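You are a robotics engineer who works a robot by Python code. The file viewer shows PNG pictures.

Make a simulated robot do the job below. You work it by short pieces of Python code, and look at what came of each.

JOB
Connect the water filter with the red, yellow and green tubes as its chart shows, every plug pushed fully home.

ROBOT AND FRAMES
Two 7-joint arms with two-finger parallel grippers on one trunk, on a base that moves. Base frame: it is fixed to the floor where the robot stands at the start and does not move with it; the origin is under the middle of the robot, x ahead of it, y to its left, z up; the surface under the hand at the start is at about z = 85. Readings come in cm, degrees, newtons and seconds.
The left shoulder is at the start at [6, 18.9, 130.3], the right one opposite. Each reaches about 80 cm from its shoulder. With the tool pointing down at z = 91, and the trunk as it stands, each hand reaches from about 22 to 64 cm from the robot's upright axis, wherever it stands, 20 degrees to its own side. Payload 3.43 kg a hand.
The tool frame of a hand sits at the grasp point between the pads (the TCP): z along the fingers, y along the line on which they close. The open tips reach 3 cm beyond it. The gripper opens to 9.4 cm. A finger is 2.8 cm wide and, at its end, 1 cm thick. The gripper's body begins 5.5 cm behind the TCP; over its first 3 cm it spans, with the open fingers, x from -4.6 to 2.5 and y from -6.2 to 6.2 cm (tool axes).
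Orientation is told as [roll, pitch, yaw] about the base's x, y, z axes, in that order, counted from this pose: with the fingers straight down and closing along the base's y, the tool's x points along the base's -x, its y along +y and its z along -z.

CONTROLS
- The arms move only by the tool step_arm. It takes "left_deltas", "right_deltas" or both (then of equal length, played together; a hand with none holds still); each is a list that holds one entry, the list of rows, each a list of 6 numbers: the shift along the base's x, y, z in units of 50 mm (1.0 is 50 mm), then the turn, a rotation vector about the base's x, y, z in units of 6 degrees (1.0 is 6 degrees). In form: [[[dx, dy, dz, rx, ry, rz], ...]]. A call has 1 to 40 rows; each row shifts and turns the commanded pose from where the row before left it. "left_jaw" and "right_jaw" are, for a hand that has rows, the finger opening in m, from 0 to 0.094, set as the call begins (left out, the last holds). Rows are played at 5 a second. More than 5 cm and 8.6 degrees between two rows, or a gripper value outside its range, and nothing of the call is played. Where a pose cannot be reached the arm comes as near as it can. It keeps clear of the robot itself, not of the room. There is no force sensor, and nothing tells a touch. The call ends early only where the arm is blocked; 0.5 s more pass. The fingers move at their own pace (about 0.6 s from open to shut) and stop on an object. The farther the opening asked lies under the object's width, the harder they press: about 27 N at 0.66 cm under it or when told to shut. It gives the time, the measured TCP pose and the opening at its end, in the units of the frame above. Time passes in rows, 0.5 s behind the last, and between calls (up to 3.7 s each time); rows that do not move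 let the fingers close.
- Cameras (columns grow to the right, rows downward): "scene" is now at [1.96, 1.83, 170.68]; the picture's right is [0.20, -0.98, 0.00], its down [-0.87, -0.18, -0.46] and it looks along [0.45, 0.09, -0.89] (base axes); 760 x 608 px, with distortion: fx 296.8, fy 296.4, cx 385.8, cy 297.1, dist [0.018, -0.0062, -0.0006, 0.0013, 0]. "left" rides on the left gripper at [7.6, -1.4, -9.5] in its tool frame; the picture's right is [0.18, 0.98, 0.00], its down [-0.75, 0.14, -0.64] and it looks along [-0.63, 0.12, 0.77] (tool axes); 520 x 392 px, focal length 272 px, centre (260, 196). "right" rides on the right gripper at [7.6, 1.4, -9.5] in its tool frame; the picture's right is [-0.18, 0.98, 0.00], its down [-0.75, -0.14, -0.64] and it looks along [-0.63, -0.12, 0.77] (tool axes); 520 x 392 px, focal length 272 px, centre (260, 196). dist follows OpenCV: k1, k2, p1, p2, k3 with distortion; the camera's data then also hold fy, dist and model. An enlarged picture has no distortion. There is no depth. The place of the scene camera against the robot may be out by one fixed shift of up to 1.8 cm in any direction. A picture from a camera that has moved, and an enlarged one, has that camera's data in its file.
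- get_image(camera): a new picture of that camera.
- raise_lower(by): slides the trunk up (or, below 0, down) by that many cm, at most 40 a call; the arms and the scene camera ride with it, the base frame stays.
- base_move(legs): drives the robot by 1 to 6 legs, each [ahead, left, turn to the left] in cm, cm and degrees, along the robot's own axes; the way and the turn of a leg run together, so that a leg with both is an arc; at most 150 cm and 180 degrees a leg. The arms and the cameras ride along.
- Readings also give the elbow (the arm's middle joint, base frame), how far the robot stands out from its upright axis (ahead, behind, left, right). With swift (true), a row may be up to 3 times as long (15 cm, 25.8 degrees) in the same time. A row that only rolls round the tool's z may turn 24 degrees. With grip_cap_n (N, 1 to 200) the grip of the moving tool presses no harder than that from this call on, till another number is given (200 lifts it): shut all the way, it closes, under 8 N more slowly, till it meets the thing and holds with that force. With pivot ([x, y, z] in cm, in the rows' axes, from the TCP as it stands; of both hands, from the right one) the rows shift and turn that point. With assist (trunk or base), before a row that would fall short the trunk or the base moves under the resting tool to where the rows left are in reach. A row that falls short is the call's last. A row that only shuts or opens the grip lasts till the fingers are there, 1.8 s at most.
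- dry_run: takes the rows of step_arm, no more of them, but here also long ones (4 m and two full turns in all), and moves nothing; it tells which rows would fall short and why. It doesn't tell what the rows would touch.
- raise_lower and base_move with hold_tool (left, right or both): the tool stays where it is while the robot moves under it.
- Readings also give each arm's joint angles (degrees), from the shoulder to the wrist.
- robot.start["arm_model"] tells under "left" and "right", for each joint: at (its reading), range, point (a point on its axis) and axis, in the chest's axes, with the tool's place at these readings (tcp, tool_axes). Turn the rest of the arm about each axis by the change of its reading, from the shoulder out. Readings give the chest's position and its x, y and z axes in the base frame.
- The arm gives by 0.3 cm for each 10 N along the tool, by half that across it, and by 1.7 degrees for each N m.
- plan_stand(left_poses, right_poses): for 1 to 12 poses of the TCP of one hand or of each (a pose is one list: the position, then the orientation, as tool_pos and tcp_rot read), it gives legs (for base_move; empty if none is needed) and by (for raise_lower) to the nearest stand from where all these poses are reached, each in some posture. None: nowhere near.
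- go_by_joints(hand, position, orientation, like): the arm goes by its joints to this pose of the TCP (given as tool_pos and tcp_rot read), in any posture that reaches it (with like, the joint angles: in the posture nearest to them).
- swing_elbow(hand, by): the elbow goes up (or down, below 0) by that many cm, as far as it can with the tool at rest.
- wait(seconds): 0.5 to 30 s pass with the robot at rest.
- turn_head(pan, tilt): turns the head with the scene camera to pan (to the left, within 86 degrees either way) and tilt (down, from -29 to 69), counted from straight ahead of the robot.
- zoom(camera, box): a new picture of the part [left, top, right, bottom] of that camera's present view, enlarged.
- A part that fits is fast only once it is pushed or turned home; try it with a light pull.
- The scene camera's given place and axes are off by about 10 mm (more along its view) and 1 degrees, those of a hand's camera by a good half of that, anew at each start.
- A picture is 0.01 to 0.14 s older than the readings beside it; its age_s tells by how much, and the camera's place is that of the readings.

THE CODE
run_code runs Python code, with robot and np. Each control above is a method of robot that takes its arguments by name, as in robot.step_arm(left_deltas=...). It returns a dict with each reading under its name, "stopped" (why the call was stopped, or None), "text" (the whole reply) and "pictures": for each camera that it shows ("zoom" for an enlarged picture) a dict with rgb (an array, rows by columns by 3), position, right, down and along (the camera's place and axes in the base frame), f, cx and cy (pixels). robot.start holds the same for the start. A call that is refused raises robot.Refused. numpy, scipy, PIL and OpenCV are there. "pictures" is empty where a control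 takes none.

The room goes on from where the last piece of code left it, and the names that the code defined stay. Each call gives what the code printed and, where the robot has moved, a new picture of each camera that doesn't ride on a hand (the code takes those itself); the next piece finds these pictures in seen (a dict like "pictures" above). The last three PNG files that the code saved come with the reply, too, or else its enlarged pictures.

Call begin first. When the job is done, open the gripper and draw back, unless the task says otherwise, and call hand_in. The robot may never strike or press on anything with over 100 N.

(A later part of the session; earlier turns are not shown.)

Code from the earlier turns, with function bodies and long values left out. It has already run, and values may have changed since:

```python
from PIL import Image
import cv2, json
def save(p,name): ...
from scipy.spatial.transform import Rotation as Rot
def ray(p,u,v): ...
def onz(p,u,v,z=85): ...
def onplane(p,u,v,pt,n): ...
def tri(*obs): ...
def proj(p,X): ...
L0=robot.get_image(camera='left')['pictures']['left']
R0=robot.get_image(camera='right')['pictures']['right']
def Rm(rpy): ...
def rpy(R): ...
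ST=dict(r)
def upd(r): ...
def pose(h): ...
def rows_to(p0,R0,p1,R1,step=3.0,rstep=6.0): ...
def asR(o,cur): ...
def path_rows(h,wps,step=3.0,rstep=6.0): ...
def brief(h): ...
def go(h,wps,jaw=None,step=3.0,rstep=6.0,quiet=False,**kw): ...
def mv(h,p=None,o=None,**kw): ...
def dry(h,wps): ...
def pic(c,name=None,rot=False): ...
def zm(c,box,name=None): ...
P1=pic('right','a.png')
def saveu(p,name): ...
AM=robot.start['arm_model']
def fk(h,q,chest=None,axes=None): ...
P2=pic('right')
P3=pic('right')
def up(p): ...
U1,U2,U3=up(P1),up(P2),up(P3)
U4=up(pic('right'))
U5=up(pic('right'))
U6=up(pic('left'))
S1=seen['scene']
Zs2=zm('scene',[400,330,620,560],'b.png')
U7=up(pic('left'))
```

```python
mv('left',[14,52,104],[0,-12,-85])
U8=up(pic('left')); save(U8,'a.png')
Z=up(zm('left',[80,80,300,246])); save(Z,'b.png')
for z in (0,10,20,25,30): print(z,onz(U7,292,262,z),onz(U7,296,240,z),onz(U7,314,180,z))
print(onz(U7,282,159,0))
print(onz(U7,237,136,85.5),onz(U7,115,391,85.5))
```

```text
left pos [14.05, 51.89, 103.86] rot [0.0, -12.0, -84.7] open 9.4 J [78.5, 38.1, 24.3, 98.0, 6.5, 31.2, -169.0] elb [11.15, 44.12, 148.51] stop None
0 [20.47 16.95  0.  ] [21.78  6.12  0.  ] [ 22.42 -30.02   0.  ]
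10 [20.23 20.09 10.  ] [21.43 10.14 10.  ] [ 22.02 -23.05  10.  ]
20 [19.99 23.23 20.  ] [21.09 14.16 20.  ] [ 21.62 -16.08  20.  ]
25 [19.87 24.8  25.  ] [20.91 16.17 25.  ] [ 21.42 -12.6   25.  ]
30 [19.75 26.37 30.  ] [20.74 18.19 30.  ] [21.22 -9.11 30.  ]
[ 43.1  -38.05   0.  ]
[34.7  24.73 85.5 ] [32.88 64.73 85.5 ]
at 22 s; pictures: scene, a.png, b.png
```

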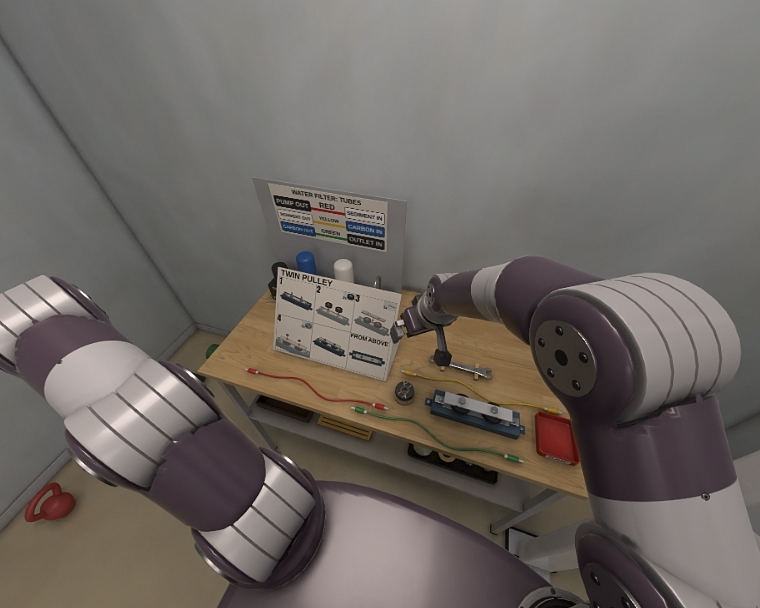

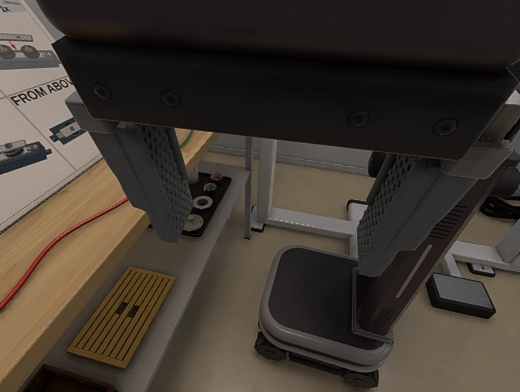

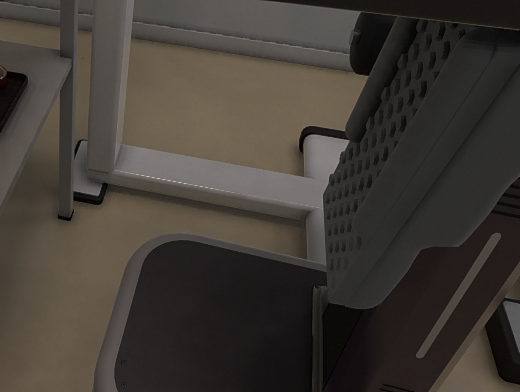

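```python
from scipy.optimize import least_squares
def Rz(a): return Rot.from_euler('z',a,degrees=True).as_matrix()
def Ry(a): return Rot.from_euler('y',a,degrees=True).as_matrix()
def Rx(a): return Rot.from_euler('x',a,degrees=True).as_matrix()
_M={h:(np.array([np.array(a)/np.linalg.norm(a) for a in AM[h]['axis']]),np.array(AM[h]['point']),np.array(AM[h]['at']),np.array(AM[h]['tcp']),np.array(AM[h]['tool_axes']).T,np.array(AM[h]['range'])) for h in('left','right')}
def _rod(a,t):
    K=np.array([[0,-a[2],a[1]],[a[2],0,-a[0]],[-a[1],a[0],0]]); return np.eye(3)+np.sin(t)*K+(1-np.cos(t))*K@K
def fkc(h,q):
    ax,pt,at,tcp,ta,_=_M[h]; R=np.eye(3); t=np.zeros(3); P=np.zeros((7,3)); A=np.zeros((7,3))
    for i in range(7):
        P[i]=R@pt[i]+t; A[i]=R@ax[i]; Ri=_rod(ax[i],np.radians(q[i]-at[i])); t=R@(pt[i]-Ri@pt[i])+t; R=R@Ri
    return R@tcp+t,R@ta,P,A
def ik(h,p,R,stand,q0,it=60,mid=0.15):
    # stand = (x,y,heading,chest z)
    B=Rz(stand[2]); pc=B.T@(np.array(p,float)-np.array([stand[0],stand[1],stand[3]])); Rc=B.T@R
    rg=_M[h][5]; q=np.clip(np.array(q0,float),rg[:,0]+1,rg[:,1]-1); m=rg.mean(1); w=(rg[:,1]-rg[:,0])/2
    for k in range(it):
        t,Rt,P,A=fkc(h,q); e=np.r_[pc-t,20*Rot.from_matrix(Rc@Rt.T).as_rotvec()]
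        J=np.vstack([np.cross(A,t-P).T,20*A.T])
        Jp=J.T@np.linalg.inv(J@J.T+0.5*np.eye(6)); dq=np.degrees(Jp@e)
        if k<it-8: dq+=(np.eye(7)-np.linalg.pinv(J)@J)@(-mid*w*((q-m)/w)**5)
        s=np.abs(dq).max(); 
        if s>15: dq*=15/s
        q=np.clip(q+dq,rg[:,0],rg[:,1])
    t,Rt,P,A=fkc(h,q); err=np.linalg.norm(np.r_[pc-t,20*Rot.from_matrix(Rc@Rt.T).as_rotvec()])
    return q,err,np.minimum(q-rg[:,0],rg[:,1]-q).min()
YAW=2.0
T0=np.array([64.2,41.3,112.2]); cd=Rz(YAW)@np.array([-0.485,0,-0.875]); cu=Rz(YAW)@np.array([0,1.,0]); cn=np.cross(cu,cd); cn*=np.sign(-cn[0])
def cardR(a,s):
    z=np.cos(np.radians(a))*cd+np.sin(np.radians(a))*cu; y=s*cn; return np.c_[np.cross(y,z),y,z]
seeds=[[0,50,20,70,j5,j6,j7] for j5,j6 in((0,30),(120,-60),(-120,-60)) for j7 in(-90,90)]
for h in('right','left'):
  for a in ((0,20,35) if h=='right' else (0,20,35,-20,-35)):
    for s in(1,-1):
      for stand in ([(22,25,0,135),(25,15,20,135),(22,45,0,135)] if h=='right' else [(20,0,0,135),(20,25,0,135),(20,45,0,135)]):
        best=None
        for q0 in seeds:
            q,e,m=ik(h,T0+cd*1,cardR(a,s),stand,q0,it=40)
            if e<0.2 and (best is None or m>best[1]): best=(q,m)
        if best: print(h,a,s,stand,'camdir',cardR(a,s)[:,0].round(1),best[0].round(),round(best[1]))
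```

```text
right 0 1 (22, 25, 0, 135) camdir [ 0. -1.  0.] [ -38.   79.    5.   28. -163.  -92.  123.] 1
right 0 1 (25, 15, 20, 135) camdir [ 0. -1.  0.] [ -29.   74.   -2.   50. -159.  -79.  129.] 5
right 0 -1 (22, 25, 0, 135) camdir [-0.  1. -0.] [ -38.   81.   -2.   35. -163.  -90.  -58.] 1
right 0 -1 (25, 15, 20, 135) camdir [-0.  1. -0.] [ -29.   72.    3.   47. -159.  -79.  -51.] 5
right 20 1 (22, 25, 0, 135) camdir [-0.1 -0.9 -0.3] [ -32.   69.    0.   61. -146.  -69.  107.] 18
right 20 1 (25, 15, 20, 135) camdir [-0.1 -0.9 -0.3] [ -24.   64.    0.   74. -138.  -57.  110.] 26
right 20 1 (22, 45, 0, 135) camdir [-0.1 -0.9 -0.3] [ -11.   56.    3.   87. -153.  -62.   85.] 11
right 20 -1 (22, 25, 0, 135) camdir [0.1 0.9 0.3] [ -32.   67.    5.   58. -146.  -69.  -72.] 18
right 20 -1 (25, 15, 20, 135) camdir [0.1 0.9 0.3] [ -24.   61.    6.   70. -139.  -58.  -70.] 25
right 20 -1 (22, 45, 0, 135) camdir [0.1 0.9 0.3] [ -11.   52.   12.   82. -153.  -63.  -95.] 11
right 35 1 (22, 25, 0, 135) camdir [-0.2 -0.8 -0.5] [ -28.   63.    8.   69. -128.  -61.   91.] 34
right 35 1 (25, 15, 20, 135) camdir [-0.2 -0.8 -0.5] [ -21.   56.   11.   80. -116.  -51.   88.] 37
right 35 1 (22, 45, 0, 135) camdir [-0.2 -0.8 -0.5] [  -5.   56.    6.   90. -138.  -63.   71.] 26
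right 35 -1 (22, 25, 0, 135) camdir [0.2 0.8 0.5] [ -28.   61.   11.   67. -128.  -62.  -89.] 36
right 35 -1 (25, 15, 20, 135) camdir [0.2 0.8 0.5] [ -21.   54.   16.   76. -117.  -51.  -91.] 42
right 35 -1 (22, 45, 0, 135) camdir [0.2 0.8 0.5] [  -5.   50.   20.   81. -139.  -64. -108.] 25
left 20 1 (20, 0, 0, 135) camdir [-0.1 -0.9 -0.3] [ 19.  62.   2.  75. 150. -66. -93.] 14
left 20 -1 (20, 0, 0, 135) camdir [0.1 0.9 0.3] [ 19.  59.   9.  71. 150. -67.  86.] 14
left 35 1 (20, 0, 0, 135) camdir [-0.2 -0.8 -0.5] [ 13.  61.   5.  81. 135. -64. -79.] 29
left 35 1 (20, 25, 0, 135) camdir [-0.2 -0.8 -0.5] [-17.  61.   6.  78. 155. -75. -65.] 9
left 35 -1 (20, 0, 0, 135) camdir [0.2 0.8 0.5] [ 13.  55.  16.  73. 135. -65. 100.] 29
left 35 -1 (20, 25, 0, 135) camdir [0.2 0.8 0.5] [-17.  56.  17.  70. 155. -77. 114.] 9
left -20 1 (20, 25, 0, 135) camdir [ 0.2 -0.9  0.3] [   6.   53.   14.   78. -160.  -67. -101.] 4
left -20 1 (20, 45, 0, 135) camdir [ 0.2 -0.9  0.3] [ -18.   58.    9.   73. -148.  -65.  -85.] 16
left -20 -1 (20, 25, 0, 135) camdir [-0.2  0.9 -0.3] [   6.   57.    4.   84. -160.  -66.   78.] 4
left -20 -1 (20, 45, 0, 135) camdir [-0.2  0.9 -0.3] [ -18.   61.    2.   78. -148.  -64.   94.] 16
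left -35 1 (20, 25, 0, 135) camdir [ 0.3 -0.8  0.5] [  12.   53.   18.   75. -148.  -71. -111.] 16
left -35 1 (20, 45, 0, 135) camdir [ 0.3 -0.8  0.5] [ -13.   54.   17.   76. -132.  -62. -100.] 32
left -35 -1 (20, 25, 0, 135) camdir [-0.3  0.8 -0.5] [  12.   59.    6.   84. -148.  -70.   68.] 16
left -35 -1 (20, 45, 0, 135) camdir [-0.3  0.8 -0.5] [ -13.   56.   12.   79. -132.  -62.   79.] 32
at 22 s; pictures: none, as the robot has not moved
```

```python
S2=seen['scene']
print('wrench',onz(Zs2,172,77,87),onz(Zs2,335,120,87),'blocks',onz(Zs2,297,90,86.5),tri((U5,353,372),(Zs2,176,78)),onz(U5,385,366,86.5))
print('shelf at leg',onplane(U8,246,172,[0,-38,0],[0,1,0]),onz(U8,248,238,0),'post foot',onz(U8,262,222,5),onz(U8,350,238,5),onz(U8,348,205,3))
for a in(33,38):
  for stA in [(26,12,20,138),(27,10,25,141),(28,18,15,141),(28,5,30,141)]:
    R=cardR(a,-1); G=T0+0.8*cd
    q,e,m=ik('right',G,R,stA,[-20,50,20,80,60,45,90]); print(a,stA,q.round(),round(e,2),round(m))
    q2,e,m=ik('right',G-8*R[:,2],R,stA,q); print('    pre',q2.round(),round(e,2),round(m))
R=cardR(36,-1); q=ik('right',G,R,(27,10,25,141),[-20,50,20,80,60,45,90])[0]
for yw in range(-25,-181,-31):
    q,e,m=ik('right',[60,0,124],Rz(yw)@R,(18,0,0,141),q); print(yw,q.round(),round(e,2),round(m))
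q,e,m=ik('right',[74,-4,111.5],Rz(-180)@R,(18,0,0,135),q); print(q.round(),round(e,2),round(m))
```

```text
wrench [63.24  9.03 87.  ] [ 64.12 -11.58  87.  ] blocks [67.22 -6.59 86.5 ] (array([81.37,  9.88, 59.96]), [0.13, 0.13]) [67.03  3.62 86.5 ]
shelf at leg [ 43.3  -38.    43.01] [ 41.66 -37.73  -0.  ] post foot [ 36.49 -47.31   5.  ] [-11.99 -50.11   5.  ] [-10.7  -81.12   3.  ]
33 (26, 12, 20, 138) [-25.  66.   3.  77.  62.  50.  93.] 0.0 5
    pre [-18.  59.  -0.  83.  56.  55.  95.] 0.0 0
33 (27, 10, 25, 141) [-23.  68.   5.  76.  67.  47.  89.] 0.0 8
    pre [-16.  61.   2.  85.  61.  51.  90.] 0.0 4
33 (28, 18, 15, 141) [-26.  64.   8.  84.  67.  47.  80.] 0.0 8
    pre [-19.  58.   2.  91.  59.  52.  83.] 0.0 3
33 (28, 5, 30, 141) [-22.  71.   4.  71.  67.  46.  95.] 0.0 9
    pre [-16.  62.   2.  81.  62.  49.  94.] 0.0 6
38 (26, 12, 20, 138) [-24.  64.   7.  78.  71.  49.  84.] 0.0 6
    pre [-17.  57.   2.  87.  64.  53.  86.] 0.0 2
38 (27, 10, 25, 141) [-22.  65.  11.  76.  76.  47.  81.] 0.0 8
    pre [-15.  59.   5.  88.  70.  50.  80.] 0.0 5
38 (28, 18, 15, 141) [-25.  61.  14.  83.  75.  48.  72.] 0.0 7
    pre [-17.  57.   4.  94.  67.  52.  74.] 0.0 3
38 (28, 5, 30, 141) [-22.  68.  10.  72.  77.  45.  86.] 0.0 10
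    pre [-15.  60.   5.  84.  72.  48.  84.] 0.0 7
-25 [ -7.  42.   5. 108.  64.  52.  77.] 0.0 3
-56 [-10.  18.  34. 109. 100.  38.  70.] 0.0 17
-87 [-22. -15.  76.  92. 144.  20.  65.] 0.0 3
-118 [-38. -18.  88.  81.  72. -22. 172.] 4.31 0
-149 [-47. -11.  90.  60. 114. -47. 164.] 0.0 5
-180 [-48.   8.  90.  28. 134. -73. 167.] 0.0 5
[-33.  45.  64.  15. 129. -65. 157.] 0.0 13
at 22 s; pictures: none, as the robot has not moved
```

```python
print('base top',tri((U7,296,240),(U8,260,325)),tri((U7,316,178),(U8,278,251)))
for a in(25,30):
  stA=(22,18,15,138)
  R=cardR(a,-1); G=T0+1.0*cd
  q,e,m=ik('right',G,R,stA,[-20,50,20,80,-120,-55,-90]); print(a,stA,q.round(),round(e,2),round(m))
  q2,e,m=ik('right',G-9*R[:,2],R,stA,q); print('    pre',q2.round(),round(e,2),round(m))
  q,e,m=ik('right',G+[-4,0,12],R,stA,q); print('    lift',q.round(),round(e,2),round(m))
  for yw in range(-15,-181,-15):
    q,e,m=ik('right',[62,0,124],Rz(yw)@R,(14,12,0,141),q,it=25); print(yw,q.round(),round(e,2),round(m))
  q,e,m=ik('right',[74,-4,111.5],Rz(-180)@R,(20,12,0,138),q); print(q.round(),round(e,2),round(m))
```

```text
base top (array([22.24,  4.91, -3.69]), [0.42, 0.42]) (array([ 21.41, -18.07,  18.75]), [0.39, 0.39])
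25 (22, 18, 15, 138) [ -23.   68.    4.   66. -135.  -58.  -77.] 0.0 29
    pre [ -17.   61.    4.   65. -141.  -68.  -74.] 0.0 23
    lift [ -26.   48.    4.   82. -136.  -60.  -72.] 0.0 28
-15 [   4.   52.    4.   79. -149.  -72.  -91.] 0.0 15
-30 [   6.   47.    6.   87. -142.  -63.  -86.] 0.0 22
-45 [   7.   43.    6.   97. -132.  -54.  -83.] 0.0 32
-60 [   7.   38.    7.  105. -120.  -44.  -83.] 0.0 33
-75 [   6.   33.   10.  111. -104.  -36.  -85.] 0.0 36
-90 [  4.  27.  18. 114. -83. -29. -90.] 0.0 33
-105 [ -0.  18.  30. 112. -59. -23. -98.] 0.0 35
-120 [  -6.    8.   44.  105.  -28.  -16. -110.] 0.0 26
-135 [ -12.   18.   27.  117.   17.  -20. -136.] 0.0 30
-150 [ -18.   32.    4.  128.   47.  -25. -147.] 0.0 19
-165 [ -22.   37.   -3.  127.   75.  -29. -158.] 0.0 14
-180 [ -25.   41.   -5.  121.   99.  -35. -167.] 0.0 5
[ -16.   60.   -5.  107.   84.  -31. -158.] 0.0 14
30 (22, 18, 15, 138) [ -22.   67.    5.   70. -128.  -56.  -84.] 0.0 31
    pre [ -15.   59.    4.   71. -135.  -64.  -81.] 0.0 29
    lift [ -25.   47.    4.   86. -129.  -58.  -78.] 0.0 30
-15 [   6.   51.    5.   81. -145.  -72.  -95.] 0.0 19
-30 [   8.   46.    7.   90. -136.  -62.  -92.] 0.0 28
-45 [   9.   41.    8.   99. -125.  -52.  -91.] 0.0 34
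-60 [   8.   36.   10.  107. -111.  -43.  -92.] 0.0 36
-75 [  7.  29.  17. 111. -92. -36. -97.] 0.0 36
-90 [   3.   20.   29.  111.  -70.  -30. -103.] 0.0 36
-105 [  -2.   10.   42.  107.  -44.  -23. -110.] 0.0 28
-120 [  -8.    7.   46.  107.   -7.  -20. -129.] 0.0 25
-135 [ -15.   23.   20.  122.   26.  -27. -142.] 0.0 25
-150 [ -21.   34.    3.  128.   54.  -30. -151.] 0.0 19
-165 [ -25.   39.   -3.  125.   81.  -34. -161.] 0.0 11
-180 [ -27.   43.   -5.  118.  103.  -40. -168.] 0.0 4
[ -18.   62.   -5.  104.   90.  -37. -162.] 0.0 10
at 22 s; pictures: none, as the robot has not moved
```

```python
mv('left',[14,52,112],[0,0,0])
mv('left',[8,50,114],[0,0,45])
mv('right',[42,0,120],[0,0,20])
upd(robot.raise_lower(by=7)); brief('right')
Rg=cardR(27,-1); G=T0+1.0*cd
stA=(22,18,15,138)
prel=Rz(-15)@(G+[0,0,12]-np.array([22,18,0])); Rrel=Rz(-15)@Rg
q,e,m=ik('right',prel,Rrel,(0,0,0,138),[-20,50,10,80,-130,-58,-80]); print(prel,rpy(Rrel),q,e,m)
```

```text
left pos [13.97, 52.01, 112.18] rot [-0.2, 0.3, 0.1] open 9.4 J [76.2, 21.1, 22.2, 111.0, -0.5, 25.8, -75.6] elb [10.71, 37.35, 155.52] stop None
left pos [8.11, 49.98, 113.95] rot [-0.3, -0.1, 44.9] open 9.4 J [86.3, 14.5, 23.0, 117.2, 0.6, 25.4, -42.1] elb [7.12, 34.98, 157.5] stop None
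right pos [42.2, -0.01, 120.0] rot [-0.1, -0.3, 20.1] open 9.4 J [-27.5, 22.9, 14.7, 96.1, -0.1, 45.9, 7.4] elb [22.84, -10.46, 156.68] stop None
right pos [42.27, 0.01, 126.99] rot [-0.2, -0.3, 20.0] open 9.4 J [-27.4, 24.2, 11.1, 97.9, -0.1, 46.3, 7.3] elb [22.56, -10.22, 163.6] stop None
[ 46.32  11.69 123.33] [ -31.88   23.39 -116.87] [ -22.74   52.55    4.03   72.38 -136.82  -64.99  -70.97] 1.580059199044954e-14 27.17556200790355
at 32 s; pictures: scene
```

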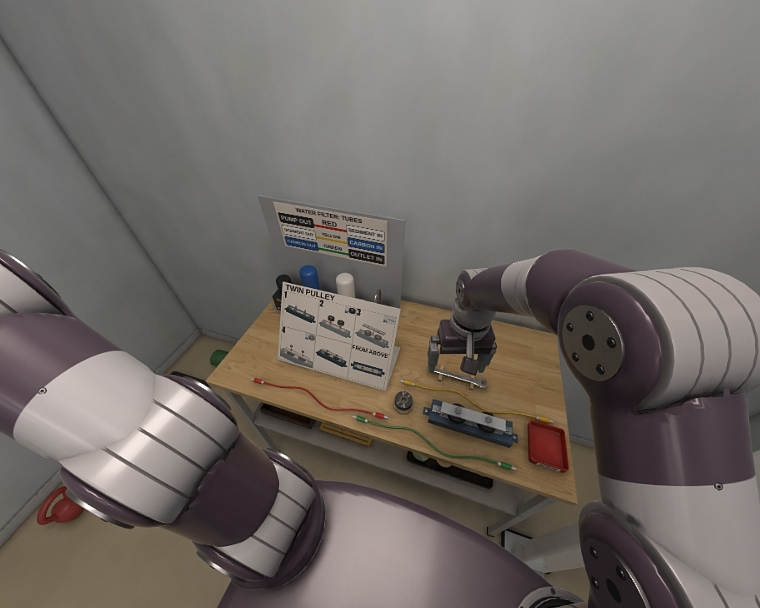

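```python
REF=seen['scene']; REFz=zm('scene',[195,240,415,416]); REFz2=zm('scene',[370,320,590,496]); save(REFz2,'a.png')
q,e,m=ik('right',[44,3,125],Rrel,(0,0,0,138),q); print(q,e)
r=upd(robot.go_by_joints(hand='right',position=[44,3,125],orientation=list(map(float,rpy(Rrel))),like=list(map(float,q)))); print(r['text'])
```

```text
[ -13.84   42.4     4.99   88.57 -138.3   -64.26  -81.54] 2.529391926955837e-14
t: 34.6
left_tool_pos: [8.17, 49.98, 120.91]
left_tcp_rot: [-0.3, 0.0, 44.9]
left_opening: 9.4
left_joint angles: [86.3, 16.6, 18.0, 120.0, 0.6, 25.6, -42.1]
left_elbow: [6.93, 35.28, 164.53]
right_tool_pos: [44.07, 2.97, 125.0]
right_tcp_rot: [-32.0, 23.4, -117.1]
right_opening: 9.4
right_joint angles: [-13.4, 43.7, 1.5, 91.5, -138.0, -63.9, -82.4]
right_elbow: [30.18, -12.96, 158.03]
trunk travel left (down, up): [-95.5, 3.5]
robot x, y, heading: [-0.13, 0.02, -0.2]
stands out: [56.0, 23.0, 55.5, 26.6]
chest position: [0.11, 0.2, 138.06]
chest axes: [[1.0, 0.0, -0.0008], [0.0, 1.0, -0.0012], [0.0008, 0.0012, 1.0]]
head pan, tilt: [20.1, 45.0]
at 35 s; pictures: scene, a.png
```

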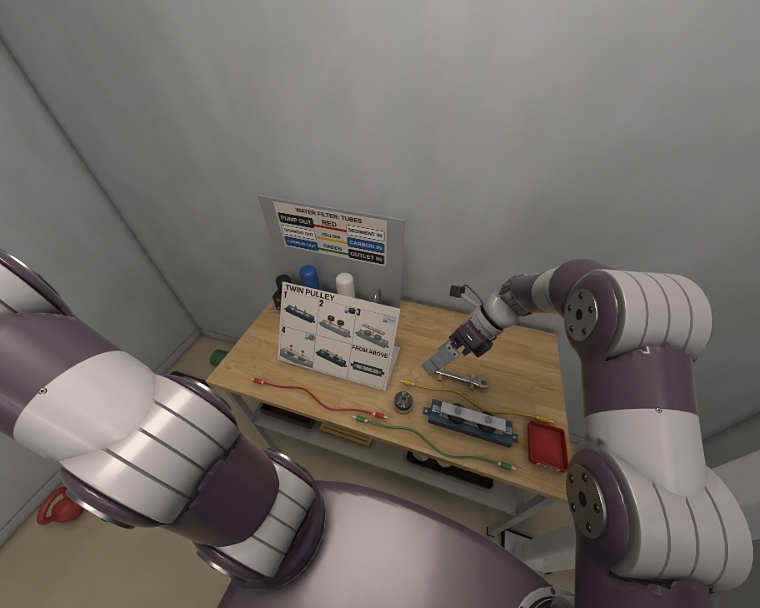

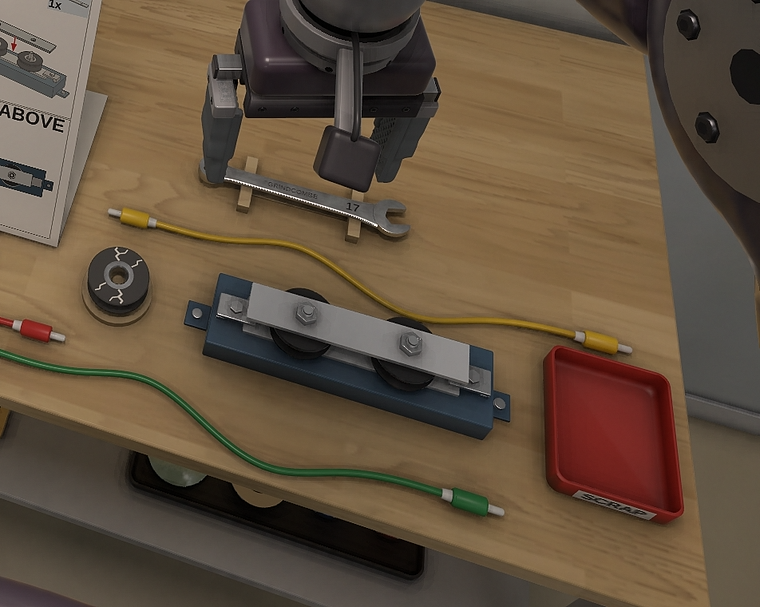

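```python
def base(legs,**kw):
    r=upd(robot.base_move(legs=[[float(x) for x in l] for l in legs],**kw)); print('base',ST['robot x, y, heading'],'stop',r['stopped']); return r
def base_to(x,y,hd=None,**kw):
    bx,by,bh=ST['robot x, y, heading']; d=Rz(-bh)@np.array([x-bx,y-by,0]); legs=[]
    if np.hypot(d[0],d[1])>0.3: legs.append([d[0],d[1],0])
    if hd is not None and abs(hd-bh)>0.5: legs.append([0,0,hd-bh])
    return base(legs,**kw)
base_to(5,18,0)
base_to(14,18,15)
brief('right')
upd(robot.turn_head(pan=10,tilt=55))
A1=pic('right','a.png')
```

```text
base [5.06, 17.85, -0.1] stop None
base [13.97, 17.94, 15.2] stop None
right pos [55.68, 32.24, 124.98] rot [-31.9, 23.3, -102.1] open 9.4 J [-13.4, 43.7, 1.5, 91.5, -138.0, -63.9, -82.4] elb [46.07, 13.07, 158.34] stop None
at 41 s; pictures: scene, a.png
```

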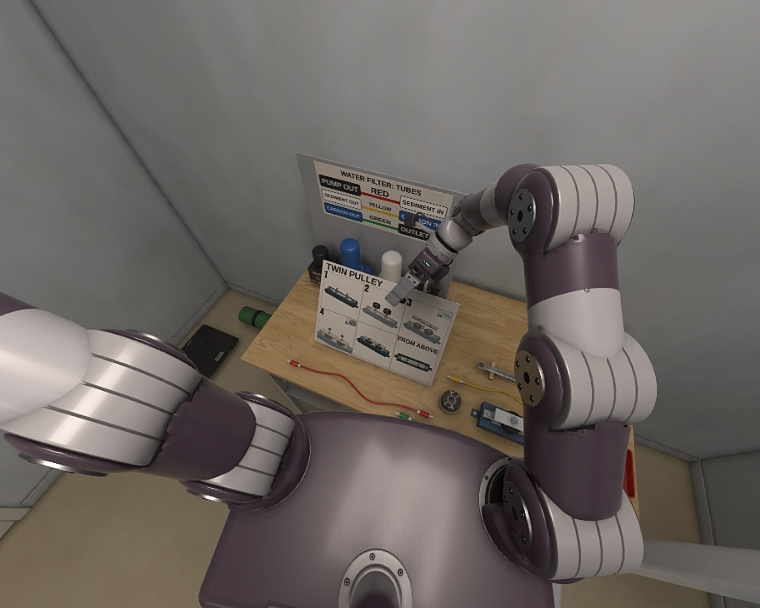

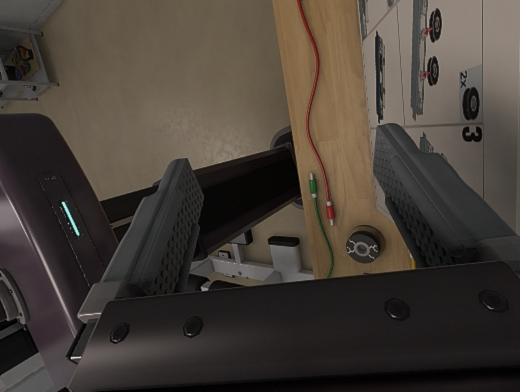

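```python
base_to(21,18,15)
dry('right',[(G+[0,0,8],Rg),(G,Rg),(G+[-3,0,12],Rg)])
mv('right',G+[0,0,8],Rg,step=2)
A2=pic('right','a.png')
Z=zm('scene',[330,200,530,360],'b.png')
```

```text
base [21.45, 17.92, 14.6] stop None
every row is in reach
right pos [63.14, 41.33, 119.43] rot [-31.8, 23.1, -101.9] open 9.4 J [-22.3, 59.0, -0.1, 74.7, -135.4, -61.9, -74.8] elb [54.87, 18.85, 151.46] stop None
at 44 s; pictures: scene, a.png, b.png
```

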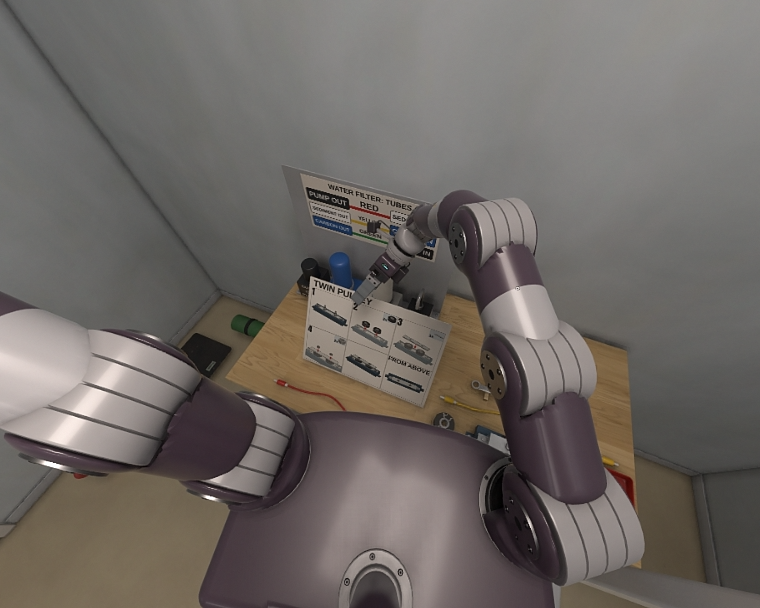

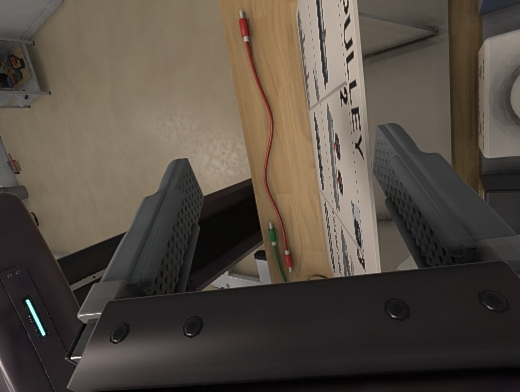

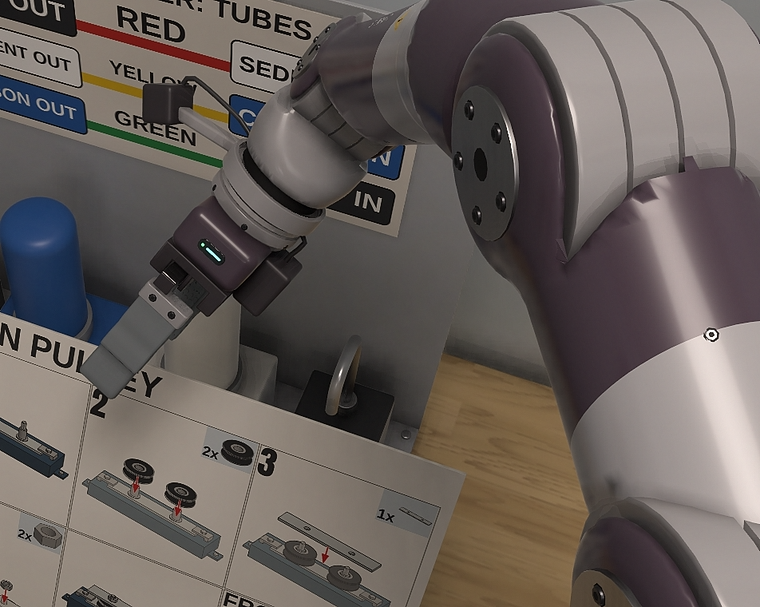

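```python
def overlay(p,name,pts=(),lines=(),scale=1.5):
    im=cv2.resize(p['rgb'],None,fx=scale,fy=scale,interpolation=cv2.INTER_CUBIC).copy()
    for X in pts:
        u=proj(p,X)*scale; cv2.drawMarker(im,(int(u[0]),int(u[1])),(255,0,255),cv2.MARKER_CROSS,9,1)
    for a,b in lines:
        P=[a+(np.array(b)-a)*t for t in np.linspace(0,1,20)]
        P=[proj(p,X)*scale for X in P if (X-p['position'])@p['along']>1]
        if len(P)>1: cv2.polylines(im,[np.array(P).astype(np.int32)],False,(0,255,255),1)
    Image.fromarray(im).save(name)
mv('right',G-4.5*cd+[0,0,0.5],Rg,step=1.5)
A3=pic('right')
CL=[(T0-21.3*cu,T0+21.3*cu),(T0-21.3*cu+30.3*cd,T0+21.3*cu+30.3*cd),(T0,T0+30.3*cd)]
overlay(A2,'a.png',[T0],CL); overlay(A3,'b.png',[T0],CL)
```

```text
right pos [66.01, 41.24, 115.67] rot [-31.8, 23.2, -101.9] open 9.4 J [-20.6, 67.9, -1.3, 65.2, -136.6, -63.9, -74.6] elb [56.46, 18.92, 146.96] stop None
at 45 s; pictures: scene, a.png, b.png
```

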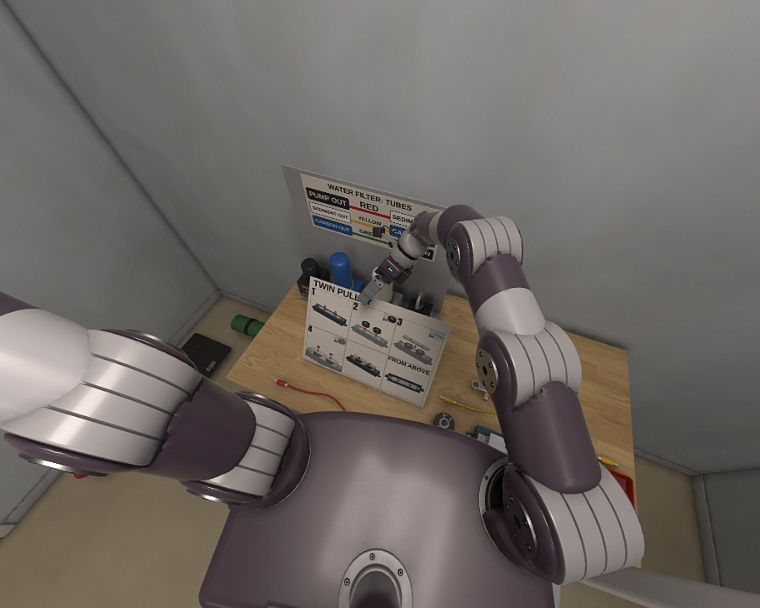

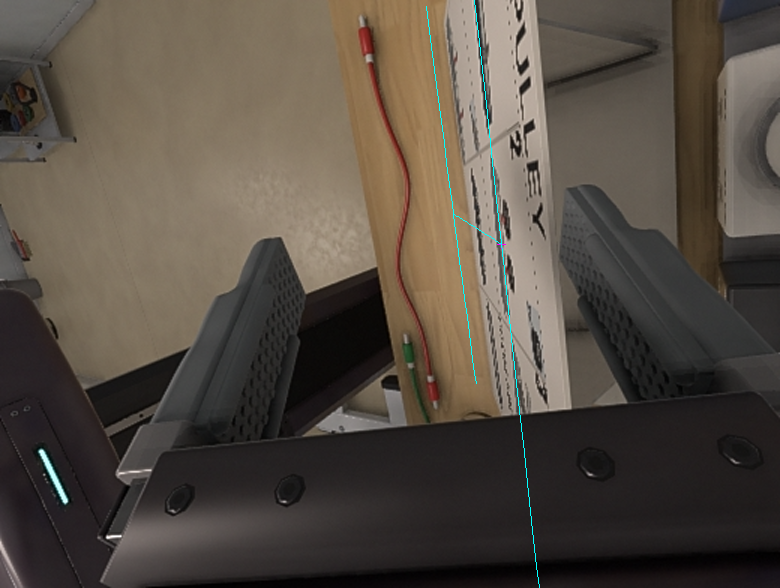

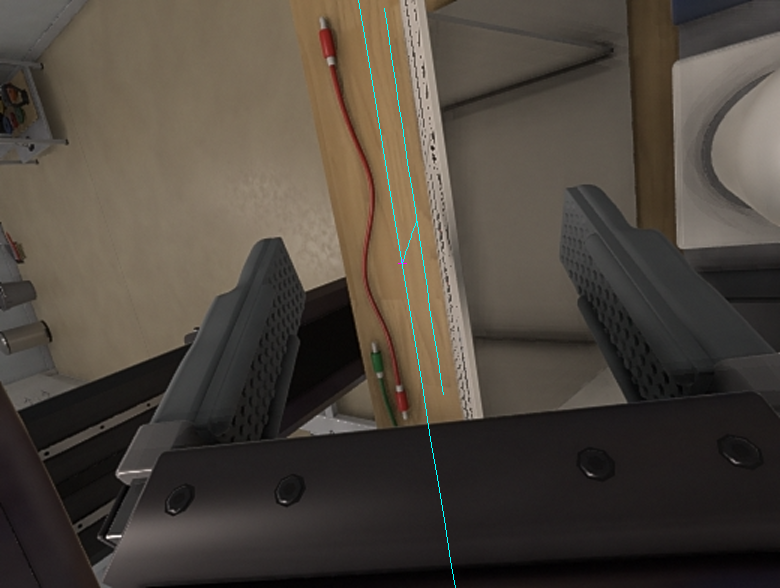

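```python
def line3(obs):
    N=[];b=[]
    for p,a,c in obs:
        o,d1=ray(p,*a); _,d2=ray(p,*c); n=np.cross(d1,d2); n/=np.linalg.norm(n); N.append(n); b.append(n@o)
    N=np.array(N); b=np.array(b); d=np.linalg.svd(N)[2][-1]
    return N,b,d
def line_at_y(obs,y):
    N,b,d=line3(obs); x=np.linalg.lstsq(N[:,[0,2]],b-N[:,1]*y,rcond=None)[0]; return np.array([x[0],y,x[1]]),d
s=1.5
obs=[(A2,(534/s,0),(569/s,408/s)),(A3,(424/s,0),(483/s,417/s))]
print(line_at_y(obs,41.3))
print('red L',tri((A2,364/s,15/s),(A3,323/s,17/s)),onz(A2,364/s,15/s,86),onz(A1,303,0,86),'earlier',onz(L0,382,144,86))
print('red R',onz(A2,436/s,408/s,86),onz(A3,406/s,419/s,86),onz(A1,334,225,86),'earlier',onz(R0,404,122,86),onz(L0,10,104,86))
print('white block corner',tri((A2,722/s,236/s),(A3,677/s,247/s)),tri((A2,724/s,60/s),(A3,673/s,62/s)))
print('rib ends',tri((A2,657/s,46/s),(A3,612/s,48/s)),onz(A3,612/s,48/s,85.8))
print('foot edge',onz(A3,629/s,20/s,85.8),onz(A3,636/s,220/s,85.8))
print('bottom edge',onz(A2,446/s,20/s,85.5),onz(A2,500/s,400/s,85.5))
Sx=seen['scene']
print('scene corners now',onz(Sx,424,407,85.5),onz(Sx,304,359,85.5),'before',onz(REF,386,390,85.5),onz(REF,279,360,85.5))
```

```text
(array([ 65.98,  41.3 , 110.65]), array([-0.04,  1.  ,  0.02]))
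red L (array([41.81, 63.28, 86.96]), [0.02, 0.02]) [41.16 63.75 86.  ] [42.35 54.83 86.  ] earlier [38.99 63.69 86.  ]
red R [44.18 15.07 86.  ] [44.36 15.02 86.  ] [44.5  14.85 86.  ] earlier [42.75 16.21 86.  ] [42.43 14.8  86.  ]
white block corner (array([73.29, 37.5 , 89.92]), [0.02, 0.02]) (array([72.81, 49.59, 91.07]), [0.04, 0.04])
rib ends (array([68.87, 52.52, 85.97]), [0.02, 0.02]) [68.86 52.58 85.8 ]
foot edge [70.01 54.15 85.8 ] [70.5  39.14 85.8 ]
bottom edge [50.73 60.29 85.5 ] [53.14 17.69 85.5 ]
scene corners now [50.93 20.22 85.5 ] [48.5  62.44 85.5 ] before [50.93 20.89 85.5 ] [48.51 62.81 85.5 ]
at 45 s; pictures: none, as the robot has not moved
```

```python
def tool2w(h,v):
    p,R=pose(h); return p+R@np.array(v,float)
def fing_lines(h,op):
    L=[]
    for s in(1,-1):
        c=[tool2w(h,[x,s*op/2,z]) for x,z in((1.4,-2),(1.4,3),(-1.4,3),(-1.4,-2))]
        L+=[(c[0],c[1]),(c[1],c[2]),(c[2],c[3])]
    return L
overlay(A3,'a.png',[tool2w('right',[0,0,0])],fing_lines('right',9.4),scale=2)
Lp=pic('left'); overlay(Lp,'b.png',[tool2w('left',[0,0,0])],fing_lines('left',9.4),scale=2)
for h,p in(('right',A3),('left',Lp)):
    t,R=pose(h); print(R.T@(p['position']-t),R.T@p['right'],R.T@p['down'],R.T@p['along'])
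```

```text
[ 7.63  1.36 -9.59] [-0.18  0.98  0.  ] [-0.76 -0.14 -0.64] [-0.63 -0.12  0.77]
[ 7.32 -1.47 -9.49] [0.18 0.98 0.  ] [-0.76  0.14 -0.64] [-0.63  0.12  0.77]
at 45 s; pictures: a.png, b.png
```

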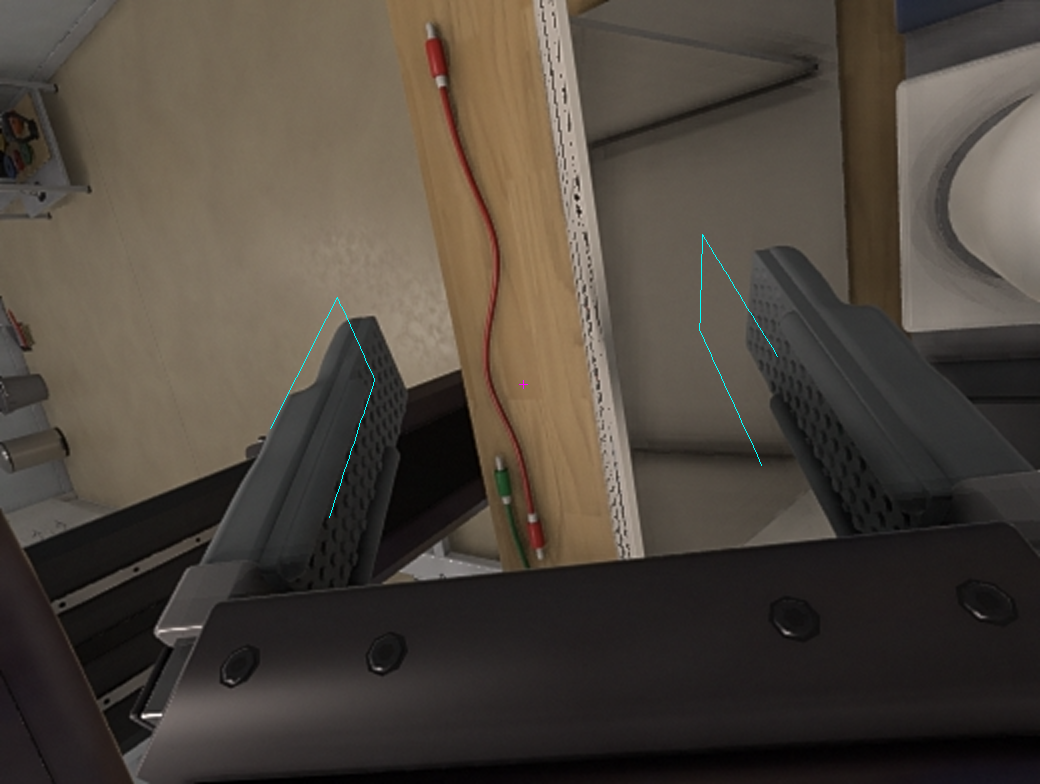

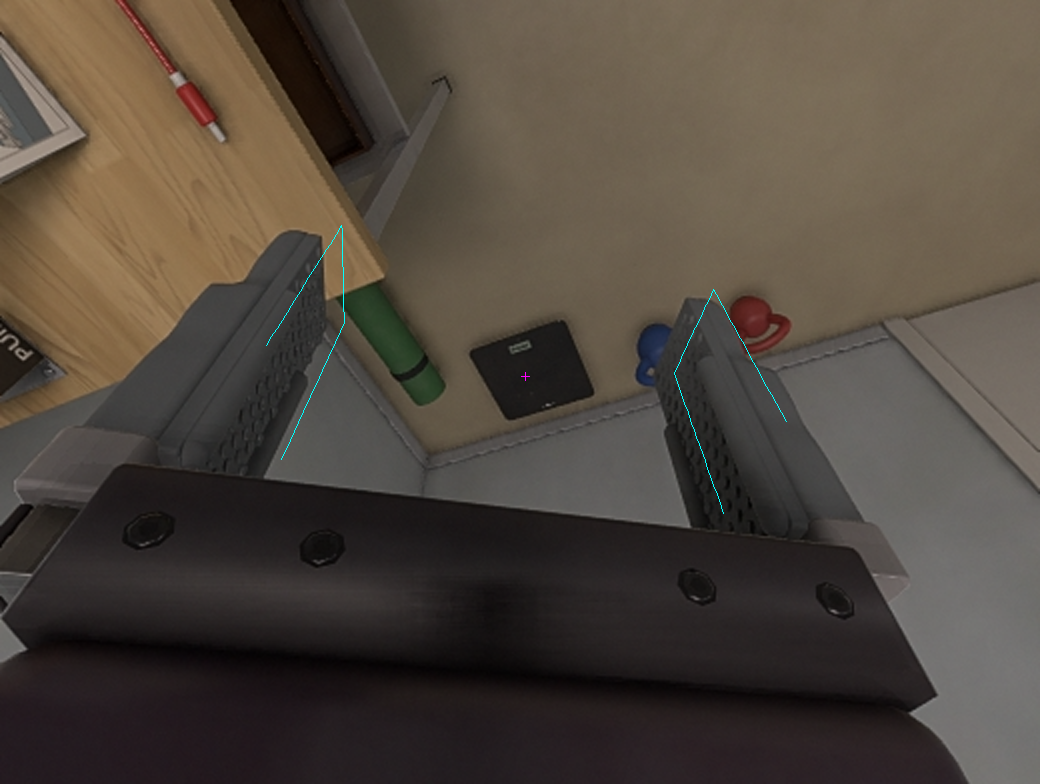

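```python
def unup(p): return up(p)
NOM={'left':(np.array([7.6,-1.4,-9.5]),np.array([[0.1847,0.9828,0],[-0.7543,0.1418,-0.641],[-0.63,0.1184,0.7675]]).T),
     'right':(np.array([7.6,1.4,-9.5]),np.array([[-0.1847,0.9828,0],[-0.7543,-0.1418,-0.641],[-0.63,-0.1184,0.7675]]).T)}
def camR(p): return np.c_[p['right'],p['down'],p['along']]
def corr(p,d):
    q=dict(p); R=camR(p); q['position']=np.array(p['position'])+R@d[:3]; R2=R@Rot.from_rotvec(np.radians(d[3:6])).as_matrix()
    q['right'],q['down'],q['along']=R2.T; return q
def toolcam(h):
    t,R=NOM[h]; return dict(position=t,right=R[:,0],down=R[:,1],along=R[:,2],f=271.8,cx=260.,cy=196.)
V=dict(P1=('right',P1,0),U2=('right',P2,1),U3=('right',P3,1),U4=('right',up(U4),1),U5=('right',up(U5),1),U6=('left',up(U6),1),U7=('left',up(U7),1),L0=('left',L0,0),R0=('right',R0,0),A1=('right',A1,0),A2=('right',A2,0),A3=('right',A3,0),Lp=('left',Lp,0))
OB=dict(foot=dict(P1=(266,18),U2=(246,326),U3=(246,326),U4=(250,327),U5=(287,314)),
 pFR=dict(P1=(273,55),U2=(241,291),U3=(251,292),U4=(244,298),U5=(272,293)),
 pBR=dict(P1=(222,101),U2=(297,249),U3=(324,259),U4=(287,261),U5=(294,261)),
 topR=dict(P1=(331,158),U4=(195,175),U5=(269,196),U6=(465,246)),
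 redL=dict(L0=(382,144),A2=(242.7,10),A3=(215.3,11.3),U7=(79,366),Lp=(112,70)),
 redR=dict(L0=(10,104),R0=(404,122),A1=(334,225),A2=(290.7,272),A3=(270.7,279.3)),
 grL=dict(L0=(93,93),A1=(311,173),A2=(271,223),A3=(250,229)),
 port=dict(P1=(302,95),U2=(207,249),U3=(221,245),U4=(213,266)),
 botL=dict(U4=(38,276),U5=(56,313),Lp=(43,68),U7=(36,302)))
def uvof(k,uv): return np.array([520-uv[0],392-uv[1]]) if V[k][2] else np.array(uv,float)
SCR={'right':np.array([(238,666),(387,653),(793,618),(986,602)])/2,'left':np.array([(147,530),(322,547),(697,586),(835,600)])/2}
TIP={'right':np.array([(372,317),(755,251),(407,392),(747,338)])/2,'left':np.array([(321,236),(687,298),(326,328),(657,380)])/2}
def grip_res(D,g):
    r=[]
    for h in('right','left'):
        c=corr(toolcam(h),D[h])
        for y,uv in zip((-g[3],-g[2],g[2],g[3]),SCR[h]): r+=list((proj(c,[g[0],y,g[1]])-uv)/0.7)
        for (x,y),uv in zip(((g[4],-4.7),(g[4],4.7),(-g[4],-4.7),(-g[4],4.7)),TIP[h]): r+=list((proj(c,[x,y,g[5]])-uv)/2)
    return r+[(g[5]-3)/0.1,(g[4]-1.3)/0.2]
names=list(OB)
def res(x):
    D={'right':x[:6],'left':x[6:12]}; g=x[12:18]; X=x[18:].reshape(-1,3)
    r=list(x[:12]/0.7)+grip_res(D,g)
    C={k:corr(v[1],D[v[0]]) for k,v in V.items()}
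    for n,P in zip(names,X):
        for k,uv in OB[n].items(): r+=list((proj(C[k],P)-uvof(k,uv))/1.5)
    return np.array(r)
X0=[tri(*[(V[k][1],*uvof(k,uv)) for k,uv in OB[n].items()])[0] for n in names]
sol=least_squares(res,np.r_[np.zeros(12),2.5,-6,2.3,4,1.3,3,np.ravel(X0)],loss='soft_l1')
x=sol.x; print(x[:6],x[6:12],x[12:18],np.sqrt(np.mean(sol.fun**2)))
for n,P in zip(names,x[18:].reshape(-1,3)): print(n,P)
print(sol.fun[12:46])
CAL={'right':x[:6].copy(),'left':x[6:12].copy()}; GP=x[12:18].copy()
obs=[(corr(A2,CAL['right']),(534/1.5,0),(569/1.5,408/1.5)),(corr(A3,CAL['right']),(424/1.5,0),(483/1.5,417/1.5))]
print(line_at_y(obs,41.3))
```

```text
[-0.96 -0.46  0.42 -0.07 -0.43 -0.02] [ 0.38  0.21 -0.01  0.57  0.15  0.16] [ 2.12 -6.11  2.17  3.97  1.31  2.98] 0.44162091081705873
foot [70.01 19.43 85.66]
pFR [73.   24.24 85.72]
pBR [85.3  24.92 85.42]
topR [ 66.05  19.58 111.3 ]
redL [39.06 64.66 85.3 ]
redR [42.42 14.93 85.49]
grL [38.98 25.58 85.4 ]
port [72.25 30.63 89.92]
botL [49.33 60.82 85.3 ]
[ 0.34 -0.33 -0.44 -0.03 -0.    0.26  0.19 -0.06  0.1  -0.31 -0.21  0.18 -0.4   0.23 -0.25  1.15  0.03 -0.52  0.19  0.28 -0.15  0.09  0.04  0.3
 -0.06 -0.    0.07  0.08 -0.26 -0.46 -0.8  -1.06 -0.2   0.04]
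(array([ 64.8 ,  41.3 , 110.68]), array([-0.04,  1.  ,  0.02]))
at 45 s; pictures: none, as the robot has not moved
```

```python
def hp(h,name=None,flip=False):
    p=robot.get_image(camera=h)['pictures'][h]; q=corr(p,CAL[h]); q['raw']=p; q['h']=h
    if flip: q=up(q)
    if name: save(q,name)
    return q
def hz(h,box,name=None,flip=False):
    if flip: box=[520-box[2],392-box[3],520-box[0],392-box[1]]
    p=robot.zoom(camera=h,box=[int(b) for b in box])['pictures']['zoom']; q=corr(p,CAL[h]); q['raw']=p; q['h']=h
    if flip: q=up(q)
    if name: save(q,name)
    return q
YAW=2.3; cd=Rz(YAW)@np.array([-0.5,0,-0.866]); cu=Rz(YAW)@np.array([0,1.,0]); cn=np.cross(cu,cd); cn*=np.sign(-cn[0])
T0=np.array([65.0,40.3,111.0]); Rg=cardR(27,-1); G=T0+0.9*cd-0.4*cu
mv('right',G-4.5*cd,Rg,jaw=6,step=1.5)
mv('right',G,Rg,step=1)
A4=hp('right')
CL=[(T0-21*cu,T0+21*cu),(T0-21*cu+30*cd,T0+21*cu+30*cd),(T0,T0+30*cd)]
overlay(A4,'a.png',[T0],CL+fing_lines('right',6))
Z=zm('scene',[320,230,460,342],'b.png')
```

```text
right pos [66.69, 40.11, 114.01] rot [-32.8, 23.6, -101.8] open 6.0 J [-18.8, 70.5, -1.1, 63.1, -136.7, -65.2, -76.6] elb [57.55, 18.8, 145.57] stop None
right pos [64.76, 39.75, 110.3] rot [-33.2, 23.3, -102.1] open 6.0 J [-19.8, 71.8, 1.9, 65.3, -134.1, -60.6, -80.6] elb [57.62, 18.93, 144.33] stop None
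at 47 s; pictures: scene, a.png, b.png
```

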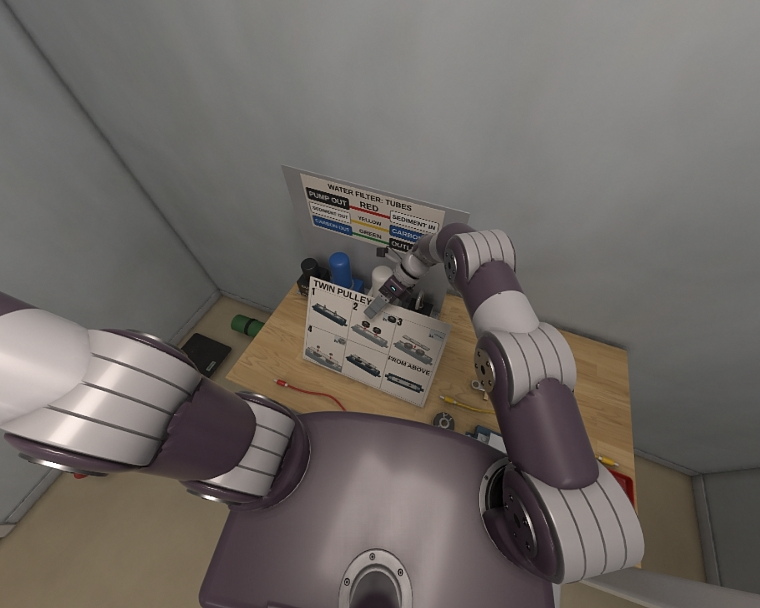

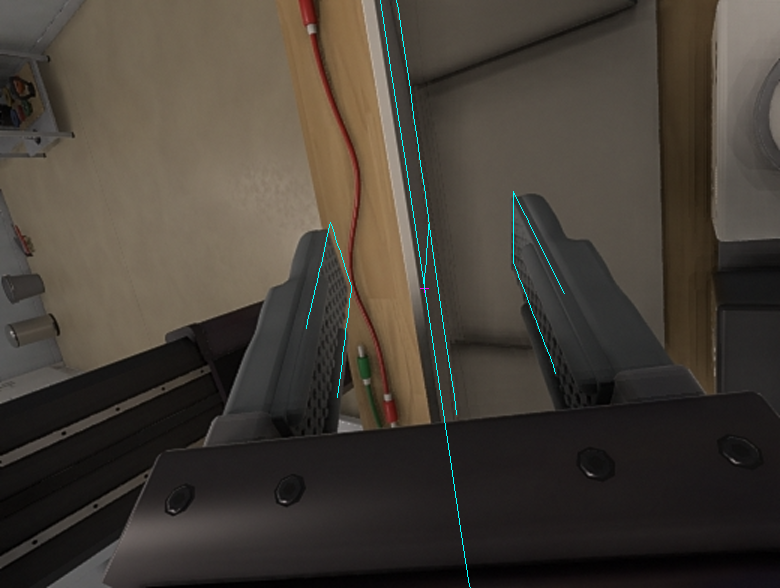

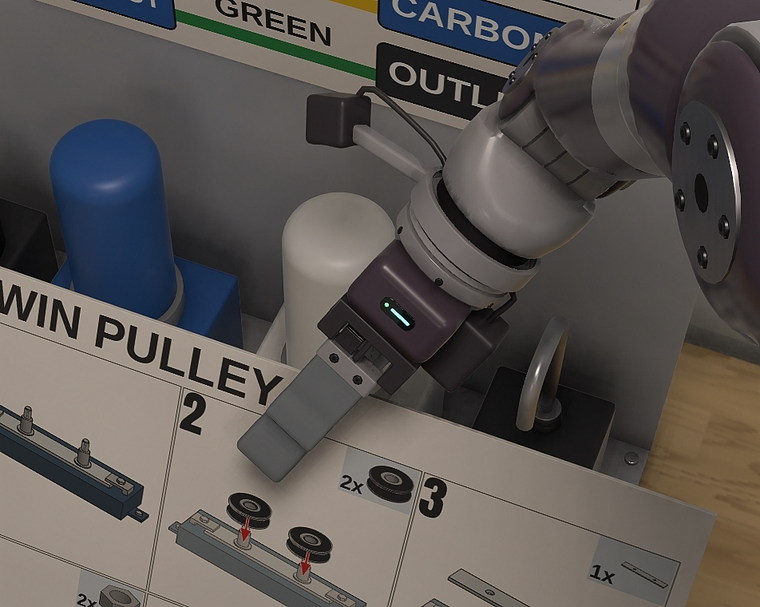

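```python
def hold(h,jaw=None,n=3,**kw):
    a={h+'_deltas':[[[0.]*6]*n]}
    if jaw is not None: a[h+'_jaw']=jaw/100
    r=upd(robot.step_arm(**a,**kw)); brief(h); return r
def rel(h,d,**kw):
    p,R=pose(h); return mv(h,p+np.array(d,float),R,**kw)
G=G+0.3*cn
mv('right',G,Rg,jaw=2.0,step=1)
hold('right',jaw=0,n=5)
CARD_G=pose('right')
B1=hp('right','a.png')
rel('right',[0,0,0.6],step=0.2)
B2=hp('right','b.png')
print(np.abs(B1['rgb'].astype(int)-B2['rgb']).mean())
```

```text
right pos [64.16, 39.79, 110.27] rot [-33.1, 22.7, -102.0] open 1.99 J [-20.3, 71.0, 2.1, 66.2, -134.3, -60.0, -80.2] elb [56.94, 19.07, 144.82] stop None
right pos [64.12, 39.74, 110.26] rot [-32.6, 23.0, -101.8] open 0.71 J [-20.3, 70.5, 2.4, 66.8, -134.0, -59.4, -80.9] elb [57.04, 19.28, 144.89] stop None
right pos [64.25, 39.97, 110.95] rot [-32.3, 22.9, -101.7] open 0.71 J [-20.4, 69.6, 2.4, 67.5, -134.1, -59.2, -80.7] elb [57.08, 19.26, 145.63] stop None
2.62201726844584
at 50 s; pictures: scene, a.png, b.png
```

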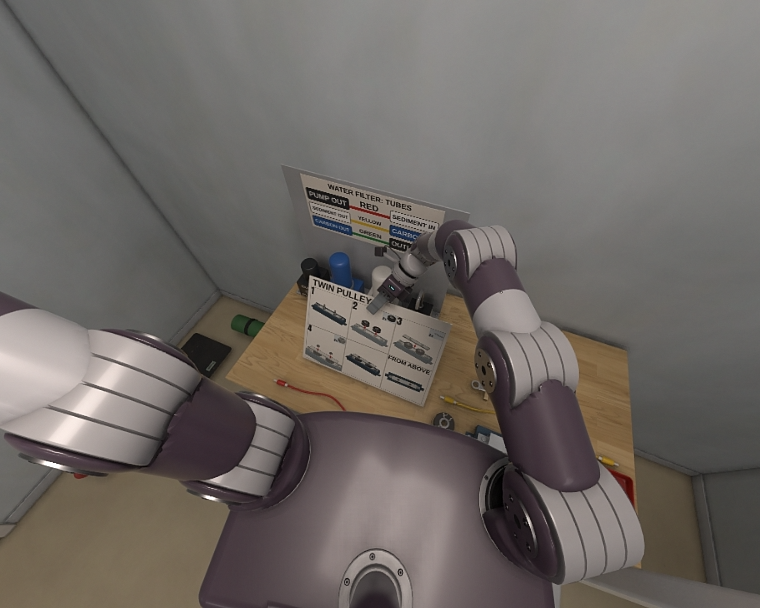

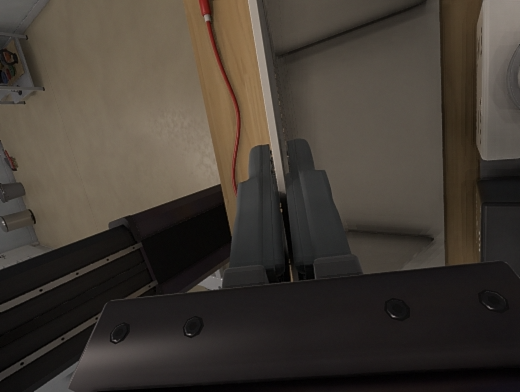

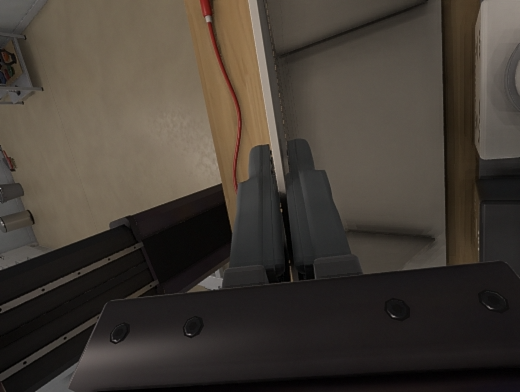

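```python
Za=zm('scene',[270,240,490,416])
rel('right',[-1,0,2],step=0.5)
B3=hp('right','a.png')
Zb=zm('scene',[270,240,490,416],'b.png')
```

```text
right pos [63.12, 39.93, 112.98] rot [-32.8, 23.0, -102.0] open 0.71 J [-20.9, 65.1, 3.3, 71.7, -133.3, -58.9, -80.9] elb [56.21, 19.12, 147.32] stop None
at 52 s; pictures: scene, a.png, b.png
```

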